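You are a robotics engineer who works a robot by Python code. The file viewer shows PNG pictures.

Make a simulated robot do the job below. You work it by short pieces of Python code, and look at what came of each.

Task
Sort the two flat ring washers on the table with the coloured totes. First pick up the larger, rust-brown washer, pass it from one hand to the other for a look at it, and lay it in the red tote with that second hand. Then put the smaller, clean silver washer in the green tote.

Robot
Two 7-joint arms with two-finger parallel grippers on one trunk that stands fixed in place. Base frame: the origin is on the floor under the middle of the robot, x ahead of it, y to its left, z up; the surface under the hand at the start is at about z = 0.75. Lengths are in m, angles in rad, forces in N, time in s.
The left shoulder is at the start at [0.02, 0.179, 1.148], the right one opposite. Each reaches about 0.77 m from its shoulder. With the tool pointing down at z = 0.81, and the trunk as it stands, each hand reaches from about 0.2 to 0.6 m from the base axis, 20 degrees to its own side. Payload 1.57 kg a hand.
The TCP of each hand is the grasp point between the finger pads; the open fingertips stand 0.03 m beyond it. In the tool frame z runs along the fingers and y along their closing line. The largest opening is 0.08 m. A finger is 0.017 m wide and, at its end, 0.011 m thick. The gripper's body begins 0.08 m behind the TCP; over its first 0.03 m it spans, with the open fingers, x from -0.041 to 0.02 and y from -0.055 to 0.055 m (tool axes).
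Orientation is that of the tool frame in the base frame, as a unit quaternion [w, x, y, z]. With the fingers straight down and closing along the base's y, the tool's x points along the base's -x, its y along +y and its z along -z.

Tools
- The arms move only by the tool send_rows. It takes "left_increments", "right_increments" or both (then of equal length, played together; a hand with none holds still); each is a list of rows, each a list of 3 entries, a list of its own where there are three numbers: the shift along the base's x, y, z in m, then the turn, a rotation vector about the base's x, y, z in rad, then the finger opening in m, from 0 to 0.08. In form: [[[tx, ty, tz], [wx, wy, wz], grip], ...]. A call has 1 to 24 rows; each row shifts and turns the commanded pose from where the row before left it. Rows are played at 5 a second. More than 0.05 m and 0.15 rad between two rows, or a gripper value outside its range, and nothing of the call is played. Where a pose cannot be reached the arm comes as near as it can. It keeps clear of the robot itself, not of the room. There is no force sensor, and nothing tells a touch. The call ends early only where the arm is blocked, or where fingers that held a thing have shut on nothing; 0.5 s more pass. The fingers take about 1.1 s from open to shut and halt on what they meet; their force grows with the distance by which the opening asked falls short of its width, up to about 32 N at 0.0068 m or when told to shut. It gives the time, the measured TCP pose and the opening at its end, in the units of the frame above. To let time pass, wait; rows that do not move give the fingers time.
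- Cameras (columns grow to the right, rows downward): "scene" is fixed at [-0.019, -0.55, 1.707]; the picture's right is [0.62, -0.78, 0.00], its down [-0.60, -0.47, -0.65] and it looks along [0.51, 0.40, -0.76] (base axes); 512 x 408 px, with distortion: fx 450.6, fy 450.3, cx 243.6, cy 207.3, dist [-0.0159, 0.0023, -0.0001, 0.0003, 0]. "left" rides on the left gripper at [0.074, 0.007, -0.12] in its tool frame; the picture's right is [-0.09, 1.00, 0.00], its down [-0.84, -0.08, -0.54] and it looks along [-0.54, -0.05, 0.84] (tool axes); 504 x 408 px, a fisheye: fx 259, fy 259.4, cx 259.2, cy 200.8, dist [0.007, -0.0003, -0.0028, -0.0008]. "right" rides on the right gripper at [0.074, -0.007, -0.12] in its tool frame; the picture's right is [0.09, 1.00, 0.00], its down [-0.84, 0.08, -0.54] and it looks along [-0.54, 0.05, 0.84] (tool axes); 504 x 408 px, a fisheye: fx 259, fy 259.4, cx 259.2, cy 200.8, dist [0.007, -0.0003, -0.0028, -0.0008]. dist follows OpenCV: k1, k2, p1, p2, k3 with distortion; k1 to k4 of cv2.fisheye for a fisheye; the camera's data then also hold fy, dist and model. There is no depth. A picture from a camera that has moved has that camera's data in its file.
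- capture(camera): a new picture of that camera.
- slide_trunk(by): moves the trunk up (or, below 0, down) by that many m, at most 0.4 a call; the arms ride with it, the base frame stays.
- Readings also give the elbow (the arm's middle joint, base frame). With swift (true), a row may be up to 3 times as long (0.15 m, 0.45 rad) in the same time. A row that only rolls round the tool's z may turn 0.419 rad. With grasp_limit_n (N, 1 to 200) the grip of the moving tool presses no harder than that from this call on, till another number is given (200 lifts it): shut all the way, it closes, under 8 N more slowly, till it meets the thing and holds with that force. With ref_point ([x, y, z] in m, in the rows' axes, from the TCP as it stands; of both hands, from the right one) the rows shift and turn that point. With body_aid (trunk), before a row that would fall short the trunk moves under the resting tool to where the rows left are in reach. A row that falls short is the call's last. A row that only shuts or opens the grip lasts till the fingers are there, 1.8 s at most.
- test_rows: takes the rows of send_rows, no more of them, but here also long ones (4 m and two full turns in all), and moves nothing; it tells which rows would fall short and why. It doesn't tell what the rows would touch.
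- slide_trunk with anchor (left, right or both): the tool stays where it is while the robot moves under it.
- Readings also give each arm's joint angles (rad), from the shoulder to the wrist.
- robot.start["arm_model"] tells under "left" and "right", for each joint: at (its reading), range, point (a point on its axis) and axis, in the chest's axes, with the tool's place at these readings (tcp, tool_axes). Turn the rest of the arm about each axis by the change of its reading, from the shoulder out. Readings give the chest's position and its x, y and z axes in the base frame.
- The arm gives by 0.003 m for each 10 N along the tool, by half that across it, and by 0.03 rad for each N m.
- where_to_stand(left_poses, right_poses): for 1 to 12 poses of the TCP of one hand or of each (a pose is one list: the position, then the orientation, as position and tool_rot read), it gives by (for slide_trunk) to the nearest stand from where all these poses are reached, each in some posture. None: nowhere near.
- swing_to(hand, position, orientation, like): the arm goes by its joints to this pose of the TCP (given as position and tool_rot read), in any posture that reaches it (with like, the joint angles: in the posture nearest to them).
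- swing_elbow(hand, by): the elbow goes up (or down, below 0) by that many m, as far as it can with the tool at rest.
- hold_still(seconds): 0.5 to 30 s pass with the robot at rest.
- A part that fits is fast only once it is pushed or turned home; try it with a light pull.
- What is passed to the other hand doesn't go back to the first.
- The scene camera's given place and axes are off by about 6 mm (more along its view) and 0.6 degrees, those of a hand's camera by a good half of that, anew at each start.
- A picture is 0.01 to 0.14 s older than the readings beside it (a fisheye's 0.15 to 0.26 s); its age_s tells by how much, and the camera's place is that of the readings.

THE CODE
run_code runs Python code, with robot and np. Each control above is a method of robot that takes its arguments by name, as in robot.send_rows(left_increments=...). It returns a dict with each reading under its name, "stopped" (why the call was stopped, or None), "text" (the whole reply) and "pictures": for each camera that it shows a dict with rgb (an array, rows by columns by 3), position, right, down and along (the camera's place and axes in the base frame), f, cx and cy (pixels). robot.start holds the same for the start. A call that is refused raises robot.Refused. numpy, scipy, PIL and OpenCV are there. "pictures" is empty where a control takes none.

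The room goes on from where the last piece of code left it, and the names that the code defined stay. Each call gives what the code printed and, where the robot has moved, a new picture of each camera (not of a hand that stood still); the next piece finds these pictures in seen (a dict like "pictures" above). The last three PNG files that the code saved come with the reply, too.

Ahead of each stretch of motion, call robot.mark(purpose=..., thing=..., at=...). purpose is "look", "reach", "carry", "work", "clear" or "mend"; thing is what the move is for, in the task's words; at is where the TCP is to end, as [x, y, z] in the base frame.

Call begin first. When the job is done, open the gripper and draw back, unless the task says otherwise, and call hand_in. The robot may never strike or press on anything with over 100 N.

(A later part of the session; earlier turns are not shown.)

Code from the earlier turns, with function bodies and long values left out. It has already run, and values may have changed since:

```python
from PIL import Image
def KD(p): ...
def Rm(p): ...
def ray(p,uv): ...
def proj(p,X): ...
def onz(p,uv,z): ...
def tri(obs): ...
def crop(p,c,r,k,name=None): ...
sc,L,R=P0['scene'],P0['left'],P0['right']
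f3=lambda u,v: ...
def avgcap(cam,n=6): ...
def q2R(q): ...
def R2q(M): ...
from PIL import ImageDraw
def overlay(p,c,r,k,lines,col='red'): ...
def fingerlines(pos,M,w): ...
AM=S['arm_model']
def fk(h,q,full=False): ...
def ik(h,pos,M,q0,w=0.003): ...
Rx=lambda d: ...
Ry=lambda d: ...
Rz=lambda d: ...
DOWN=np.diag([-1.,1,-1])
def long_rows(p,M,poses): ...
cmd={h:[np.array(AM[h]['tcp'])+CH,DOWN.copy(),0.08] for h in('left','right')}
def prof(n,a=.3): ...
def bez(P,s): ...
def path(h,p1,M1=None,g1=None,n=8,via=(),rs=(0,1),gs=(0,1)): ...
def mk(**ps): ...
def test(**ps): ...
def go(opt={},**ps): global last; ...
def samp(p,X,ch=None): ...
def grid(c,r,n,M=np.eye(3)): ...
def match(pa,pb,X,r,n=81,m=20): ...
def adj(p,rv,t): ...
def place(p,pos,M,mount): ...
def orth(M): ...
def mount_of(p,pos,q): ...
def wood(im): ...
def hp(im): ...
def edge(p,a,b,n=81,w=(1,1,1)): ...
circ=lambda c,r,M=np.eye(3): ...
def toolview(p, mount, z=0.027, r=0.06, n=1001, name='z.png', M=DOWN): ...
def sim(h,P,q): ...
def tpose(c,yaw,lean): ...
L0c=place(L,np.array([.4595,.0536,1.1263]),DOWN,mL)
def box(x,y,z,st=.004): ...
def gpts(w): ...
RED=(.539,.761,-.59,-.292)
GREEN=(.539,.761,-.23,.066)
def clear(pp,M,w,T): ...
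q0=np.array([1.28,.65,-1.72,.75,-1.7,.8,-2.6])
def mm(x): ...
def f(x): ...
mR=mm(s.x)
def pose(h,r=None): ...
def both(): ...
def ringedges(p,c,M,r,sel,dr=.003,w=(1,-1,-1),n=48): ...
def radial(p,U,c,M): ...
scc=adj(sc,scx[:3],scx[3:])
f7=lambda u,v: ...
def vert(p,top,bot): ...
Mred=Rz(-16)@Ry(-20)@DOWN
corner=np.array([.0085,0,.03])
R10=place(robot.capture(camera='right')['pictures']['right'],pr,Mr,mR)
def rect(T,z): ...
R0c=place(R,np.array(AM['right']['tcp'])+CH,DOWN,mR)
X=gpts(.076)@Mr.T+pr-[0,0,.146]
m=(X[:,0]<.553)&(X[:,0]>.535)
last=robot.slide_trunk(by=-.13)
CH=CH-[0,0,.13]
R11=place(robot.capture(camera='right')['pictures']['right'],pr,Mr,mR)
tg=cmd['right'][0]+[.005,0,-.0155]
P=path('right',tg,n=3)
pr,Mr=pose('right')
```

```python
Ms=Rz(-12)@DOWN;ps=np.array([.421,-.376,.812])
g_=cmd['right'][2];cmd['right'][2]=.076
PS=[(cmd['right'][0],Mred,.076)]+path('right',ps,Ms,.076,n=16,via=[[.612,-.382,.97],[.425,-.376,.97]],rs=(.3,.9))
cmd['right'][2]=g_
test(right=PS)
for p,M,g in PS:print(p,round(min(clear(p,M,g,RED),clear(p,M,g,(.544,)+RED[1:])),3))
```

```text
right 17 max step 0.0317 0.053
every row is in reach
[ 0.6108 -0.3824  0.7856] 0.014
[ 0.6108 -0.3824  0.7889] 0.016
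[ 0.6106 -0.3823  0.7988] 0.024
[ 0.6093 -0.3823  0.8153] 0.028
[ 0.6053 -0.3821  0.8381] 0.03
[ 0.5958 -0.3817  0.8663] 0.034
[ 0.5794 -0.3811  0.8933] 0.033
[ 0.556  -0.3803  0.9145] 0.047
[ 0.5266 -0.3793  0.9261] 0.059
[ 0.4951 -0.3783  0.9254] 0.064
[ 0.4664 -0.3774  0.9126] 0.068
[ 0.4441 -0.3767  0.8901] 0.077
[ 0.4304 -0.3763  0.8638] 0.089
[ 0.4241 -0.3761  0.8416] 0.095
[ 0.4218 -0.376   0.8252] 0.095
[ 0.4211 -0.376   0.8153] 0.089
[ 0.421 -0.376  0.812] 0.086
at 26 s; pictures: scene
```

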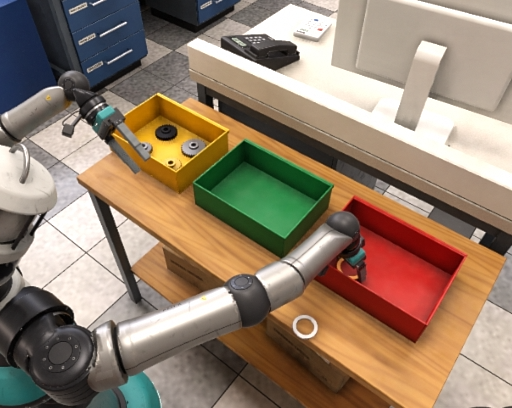

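```python
robot.mark(purpose='clear',thing='rust-brown washer',at=list(map(float,cmd['right'][0])))
go(right=PS[:1])
assert last['right_grip_width']>.073
robot.mark(purpose='reach',thing='silver washer',at=[.421,-.376,.78])
r13=go(right=PS[1:])
pr,Mr=pose('right');R13=place(robot.capture(camera='right')['pictures']['right'],pr,Mr,mR)
im=Image.fromarray(samp(R13,grid([.421,-.376,.753],.05,1001)).clip(0,255).astype(np.uint8));d=ImageDraw.Draw(im);d.line([(0,500),(1001,500)],fill='blue');d.line([(500,0),(500,1001)],fill='blue');im.save('z.png')
```

```text
right 1 max step 0.0 0.0
right cmd [ 0.6108 -0.3824  0.7856] err [-0.0018  0.001   0.0013] [ 0.0022 -0.0005  0.0005]
None clock: 26.9
left_position: [0.4288, 0.1316, 0.9789]
left_tool_rot: [-0.001, -0.001, 0.887, -0.461]
left_grip_width: 0.0802
left_joint angles: [1.36, 0.976, -0.981, 1.578, -0.906, 1.414, -2.489]
left_elbow: [0.2019, 0.4073, 0.995]
right_position: [0.609, -0.3814, 0.7869]
right_tool_rot: [0.172, 0.137, 0.975, -0.023]
right_grip_width: 0.0755
right_joint angles: [1.607, 0.595, -1.936, 0.571, -1.347, 1.075, -2.889]
right_elbow: [0.2773, -0.3202, 1.0187]
right joints allow a turn about the tool's z of: [5.934, 0.0]
trunk travel left (down, up): [-0.071, 0.499]
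chest position: [-0.0002, 0.0001, 1.0182]
chest axes: [[1.0, 0.0, 0.0001], [0.0, 1.0, -0.0002], [-0.0001, 0.0002, 1.0]]
right 16 max step 0.0317 0.053
right cmd [ 0.421 -0.376  0.812] err [-0.001  -0.0006  0.0003] [-0.0026 -0.0058 -0.001 ]
None clock: 30.6
left_position: [0.4289, 0.1316, 0.9789]
left_tool_rot: [0.0, -0.002, 0.887, -0.461]
left_grip_width: 0.0802
left_joint angles: [1.36, 0.976, -0.981, 1.578, -0.908, 1.414, -2.489]
left_elbow: [0.2019, 0.4073, 0.995]
right_position: [0.42, -0.3766, 0.8123]
right_tool_rot: [0.003, 0.105, 0.994, -0.001]
right_grip_width: 0.0756
right_joint angles: [1.927, 1.15, -2.047, 1.518, -1.421, 1.426, -2.609]
right_elbow: [0.1585, -0.4364, 1.0556]
right joints allow a turn about the tool's z of: [5.585, -0.349]
trunk travel left (down, up): [-0.071, 0.499]
chest position: [-0.0001, 0.0, 1.0182]
chest axes: [[1.0, 0.0, 0.0], [0.0, 1.0, 0.0], [0.0, 0.0, 1.0]]
at 31 s; pictures: scene, right, z.png
```

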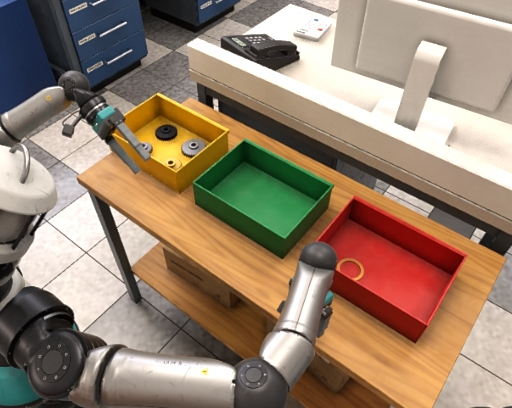

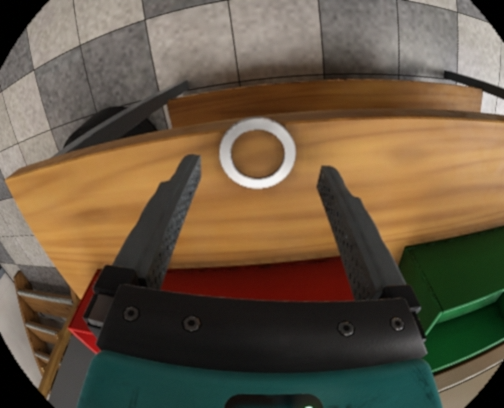

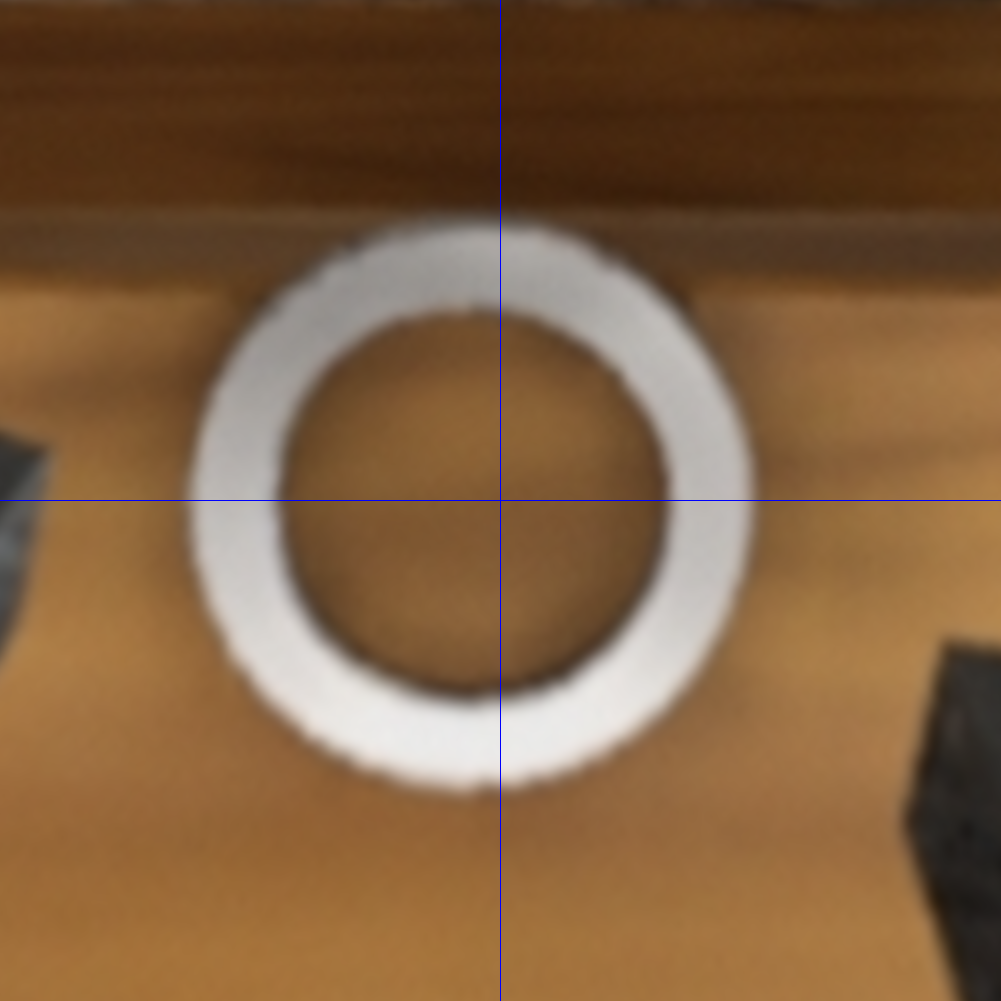

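```python
tg=[.4224,-.3783,.7797]
robot.mark(purpose='reach',thing='silver washer',at=tg)
r14=go(right=path('right',tg,n=5,via=[[.4224,-.3783,.803]]))
print(fk('right',last['right_joint angles'])[0])
toolview(robot.capture(camera='right')['pictures']['right'],mR,r=.05)
```

```text
right 5 max step 0.0089 0.0
right cmd [ 0.4224 -0.3783  0.7797] err [-0.0002  0.001   0.    ] [-0.0026 -0.0058  0.0012]
None clock: 31.8
left_position: [0.4288, 0.1315, 0.9789]
left_tool_rot: [-0.001, -0.001, 0.887, -0.461]
left_grip_width: 0.0802
left_joint angles: [1.36, 0.976, -0.981, 1.578, -0.908, 1.414, -2.489]
left_elbow: [0.2019, 0.4073, 0.995]
right_position: [0.4222, -0.3773, 0.7797]
right_tool_rot: [0.003, 0.104, 0.995, -0.001]
right_grip_width: 0.0755
right_joint angles: [1.85, 1.14, -2.058, 1.504, -1.44, 1.344, -2.611]
right_elbow: [0.1619, -0.4306, 1.0451]
right joints allow a turn about the tool's z of: [5.585, -0.349]
trunk travel left (down, up): [-0.071, 0.499]
chest position: [-0.0002, 0.0, 1.0182]
chest axes: [[1.0, 0.0, 0.0001], [0.0, 1.0, -0.0001], [-0.0001, 0.0001, 1.0]]
[ 0.4219 -0.3774  0.7794]
at 32 s; pictures: scene, right, z.png
```

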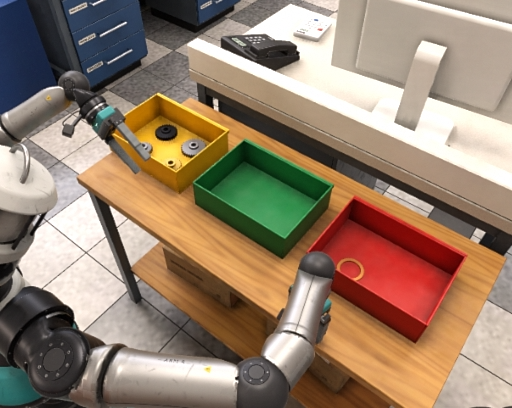

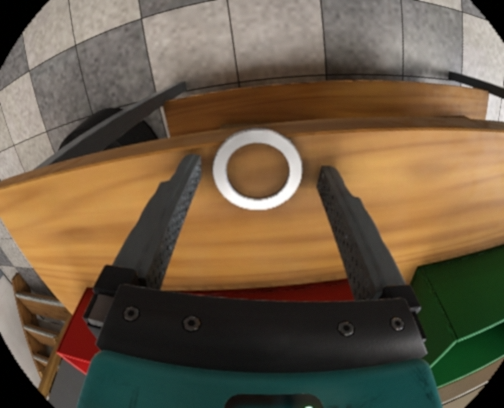

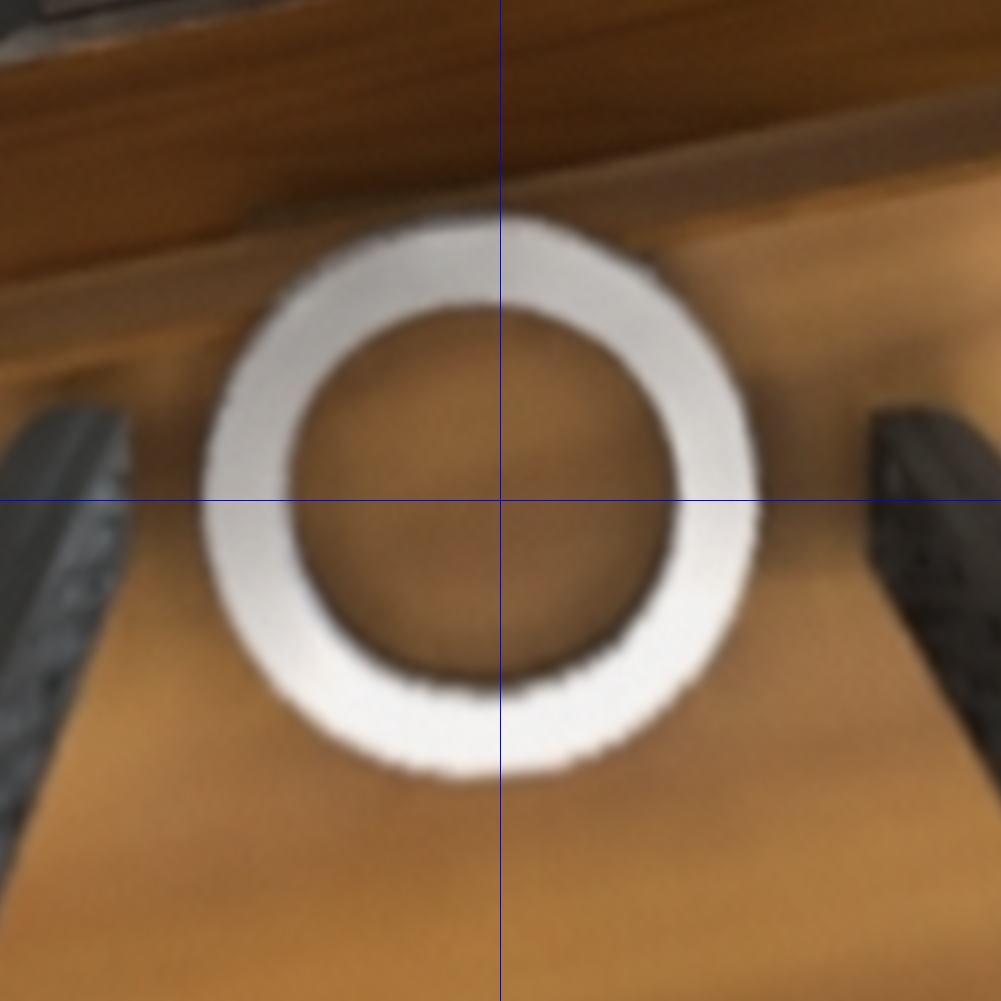

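```python
r15=go({'grasp_limit_n':18},right=[(cmd['right'][0],Ms,0.0)])
toolview(robot.capture(camera='right')['pictures']['right'],mR,r=.05)
Mg=Rz(-3)@Ry(-6)@DOWN;pg=np.array([.593,-.135,.7645])-Mg[:,2]*.03
PG=path('right',pg,Mg,0.0,n=20,via=[[.42,-.378,.97],[.592,-.135,1.02]],rs=(.15,.7))
test(right=PG)
for p,M,g in PG:print(p,round(min(clear(p,M,.057,RED),clear(p,M,.057,GREEN),clear(p,M,.057,(.544,)+GREEN[1:])),3))
```

```text
right 1 max step 0.0 0.0
right cmd [ 0.4224 -0.3783  0.7797] err [-0.0005  0.0011  0.    ] [0.0004 0.004  0.0012]
None clock: 33.3
left_position: [0.4291, 0.1323, 0.9789]
left_tool_rot: [-0.001, -0.001, 0.887, -0.461]
left_grip_width: 0.0802
left_joint angles: [1.36, 0.976, -0.981, 1.578, -0.906, 1.414, -2.489]
left_elbow: [0.2019, 0.4073, 0.995]
right_position: [0.4219, -0.3772, 0.7797]
right_tool_rot: [-0.002, 0.104, 0.995, 0.0]
right_grip_width: 0.0566
right_joint angles: [1.848, 1.134, -2.056, 1.494, -1.433, 1.353, -2.616]
right_elbow: [0.1644, -0.4311, 1.0473]
right joints allow a turn about the tool's z of: [5.585, -0.349]
trunk travel left (down, up): [-0.071, 0.499]
chest position: [-0.0001, 0.0, 1.0182]
chest axes: [[1.0, 0.0, 0.0], [0.0, 1.0, 0.0], [0.0, 0.0, 1.0]]
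right 20 max step 0.0344 0.025
every row is in reach
[ 0.4224 -0.3783  0.7826] 0.07
[ 0.4225 -0.378   0.7912] 0.073
[ 0.4232 -0.3767  0.8055] 0.081
[ 0.4254 -0.3732  0.8252] 0.093
[ 0.4303 -0.3658  0.8495] 0.092
[ 0.4394 -0.3525  0.8766] 0.084
[ 0.4526 -0.3332  0.9019] 0.079
[ 0.4687 -0.3102  0.9218] 0.08
[ 0.4867 -0.2843  0.9357] 0.081
[ 0.5059 -0.2567  0.943 ] 0.08
[ 0.5256 -0.2284  0.9429] 0.077
[ 0.5447 -0.201   0.9347] 0.068
[ 0.5618 -0.1765  0.9176] 0.051
[ 0.5752 -0.1571  0.8927] 0.033
[ 0.5835 -0.1448  0.8648] 0.028
[ 0.5876 -0.1387  0.84  ] 0.029
[ 0.5893 -0.136   0.8202] 0.029
[ 0.5898 -0.1351  0.8058] 0.028
[ 0.5899 -0.1349  0.7972] 0.027
[ 0.5899 -0.1348  0.7943] 0.026
at 33 s; pictures: scene, right, z.png
```

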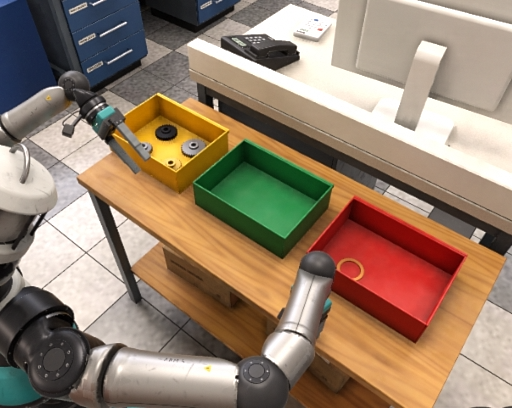

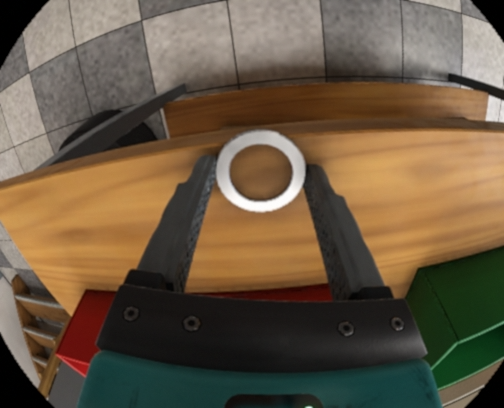

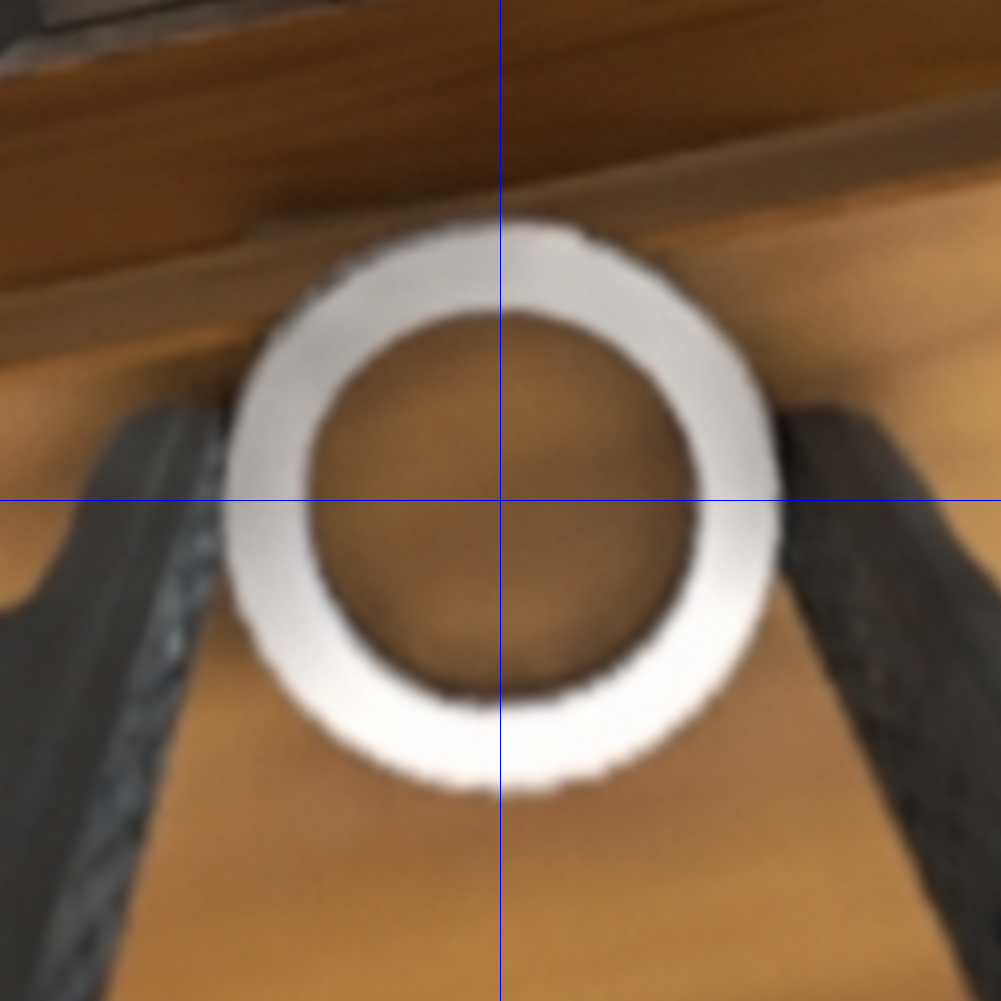

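```python
Mg=Rz(-3)@Ry(-7)@DOWN;pg=np.array([.599,-.135,.7578])-Mg[:,2]*.03
PG=path('right',pg,Mg,0.0,n=20,via=[[.425,-.378,.95],[.605,-.135,1.02]],rs=(.15,.65))
t=robot.test_rows(**mk(right=PG))['text'];print(t,[(p+M[:,2]*.03).round(3) for p,M,g in PG[12:17]])
assert 'every row' in t
robot.mark(purpose='carry',thing='silver washer',at=list(map(float,pg)))
r16=go(right=PG)
```

```text
right 20 max step 0.0341 0.028
every row is in reach [array([ 0.575, -0.175,  0.881]), array([ 0.588, -0.156,  0.856]), array([ 0.595, -0.144,  0.828]), array([ 0.598, -0.139,  0.803]), array([ 0.599, -0.136,  0.783])]
right 20 max step 0.0341 0.028
right cmd [ 0.5953 -0.1348  0.7876] err [-0.0007  0.0003  0.0022] [ 0.0035 -0.     -0.0055]
None clock: 37.6
left_position: [0.4289, 0.1324, 0.979]
left_tool_rot: [-0.001, -0.001, 0.887, -0.461]
left_grip_width: 0.0802
left_joint angles: [1.36, 0.976, -0.981, 1.578, -0.908, 1.414, -2.489]
left_elbow: [0.2019, 0.4073, 0.995]
right_position: [0.5946, -0.1345, 0.7898]
right_tool_rot: [0.061, 0.029, 0.998, 0.0]
right_grip_width: 0.0566
right_joint angles: [1.614, 0.183, -1.874, 0.581, -1.346, 1.337, -2.7]
right_elbow: [0.3121, -0.2069, 1.0217]
right joints allow a turn about the tool's z of: [5.76, -0.175]
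trunk travel left (down, up): [-0.071, 0.499]
chest position: [-0.0003, 0.0001, 1.0182]
chest axes: [[1.0, 0.0, 0.0002], [0.0, 1.0, -0.0001], [-0.0002, 0.0001, 1.0]]
at 38 s; pictures: scene, right
```

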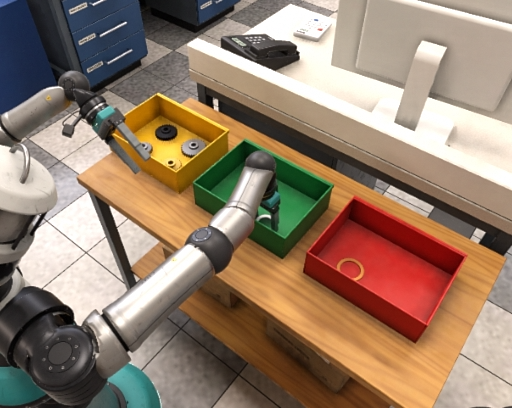

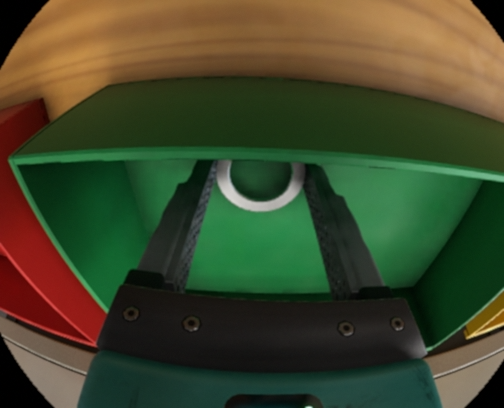

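```python
up=[.55,-.14,.99];p0=cmd['right'][0];cmd['right'][2]=.08
P=[(p0,Mg,.08)]+path('right',up,Mg,.08,n=9,via=[[.594,-.135,.93]])
t=robot.test_rows(**mk(right=P))['text'];print(t,min(clear(p,M,.08,(.544,)+GREEN[1:]) for p,M,g in P))
assert 'every row' in t
robot.mark(purpose='clear',thing='silver washer',at=up)
r17=go(right=P)
e=robot.capture(camera='scene')['pictures']['scene']
W=Image.new('RGB',(1600,800));W.paste(crop(sc,(290,204),200,2),(0,0));W.paste(crop(e,(290,204),200,2),(800,0));W.save('z.png')
```

```text
right 10 max step 0.0332 0.0
every row is in reach 0.027906636952703987
right 10 max step 0.0332 0.0
right cmd [ 0.55 -0.14  0.99] err [-0.0002  0.0012 -0.0006] [ 0.0035 -0.     -0.0055]
None clock: 40.4
left_position: [0.4291, 0.1322, 0.9789]
left_tool_rot: [-0.001, -0.001, 0.887, -0.461]
left_grip_width: 0.0802
left_joint angles: [1.36, 0.976, -0.981, 1.578, -0.906, 1.414, -2.489]
left_elbow: [0.2019, 0.4073, 0.995]
right_position: [0.5498, -0.1388, 0.9894]
right_tool_rot: [0.061, 0.029, 0.998, 0.0]
right_grip_width: 0.0798
right_joint angles: [2.019, 0.3, -1.852, 0.819, -1.223, 1.656, -2.595]
right_elbow: [0.2829, -0.2423, 1.1349]
right joints allow a turn about the tool's z of: [5.76, -0.349]
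trunk travel left (down, up): [-0.071, 0.499]
chest position: [-0.0001, -0.0001, 1.0182]
chest axes: [[1.0, 0.0, 0.0], [0.0, 1.0, 0.0001], [0.0, -0.0001, 1.0]]
at 40 s; pictures: scene, right, z.png
```

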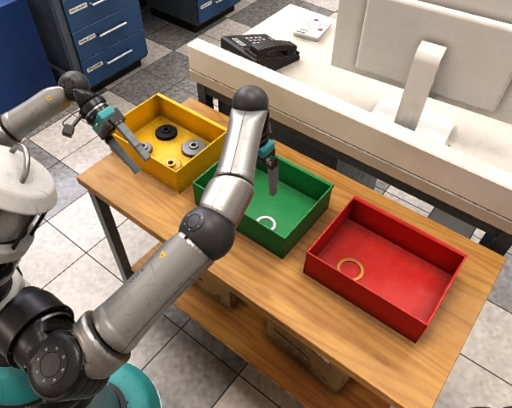

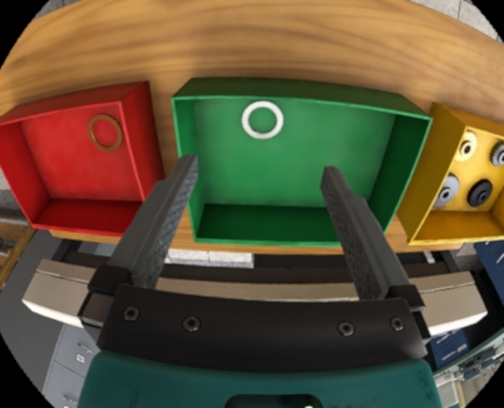

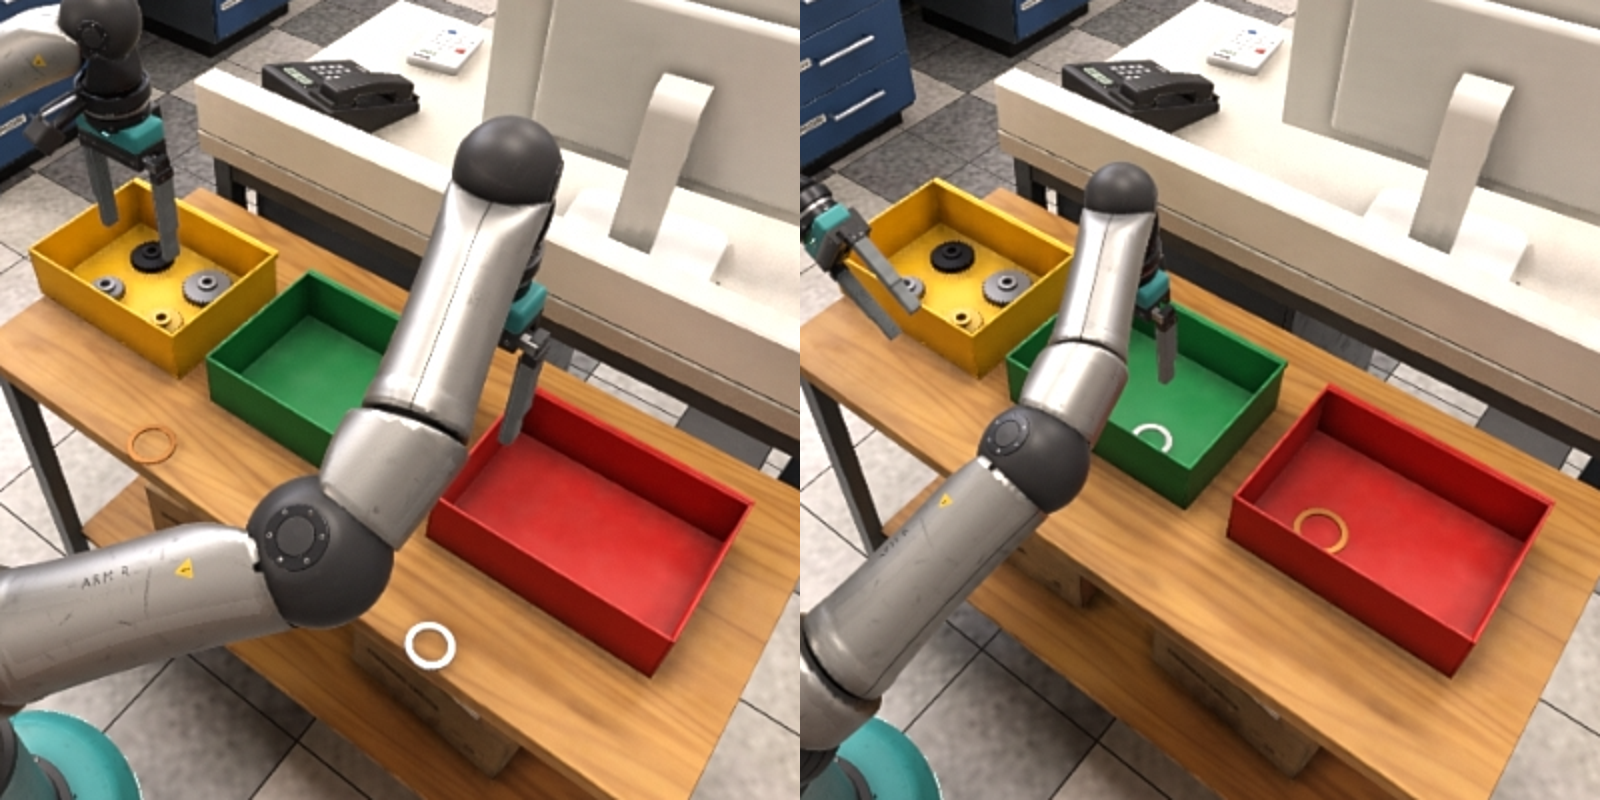

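Request:
hand_in()

```text
Handed in.
```

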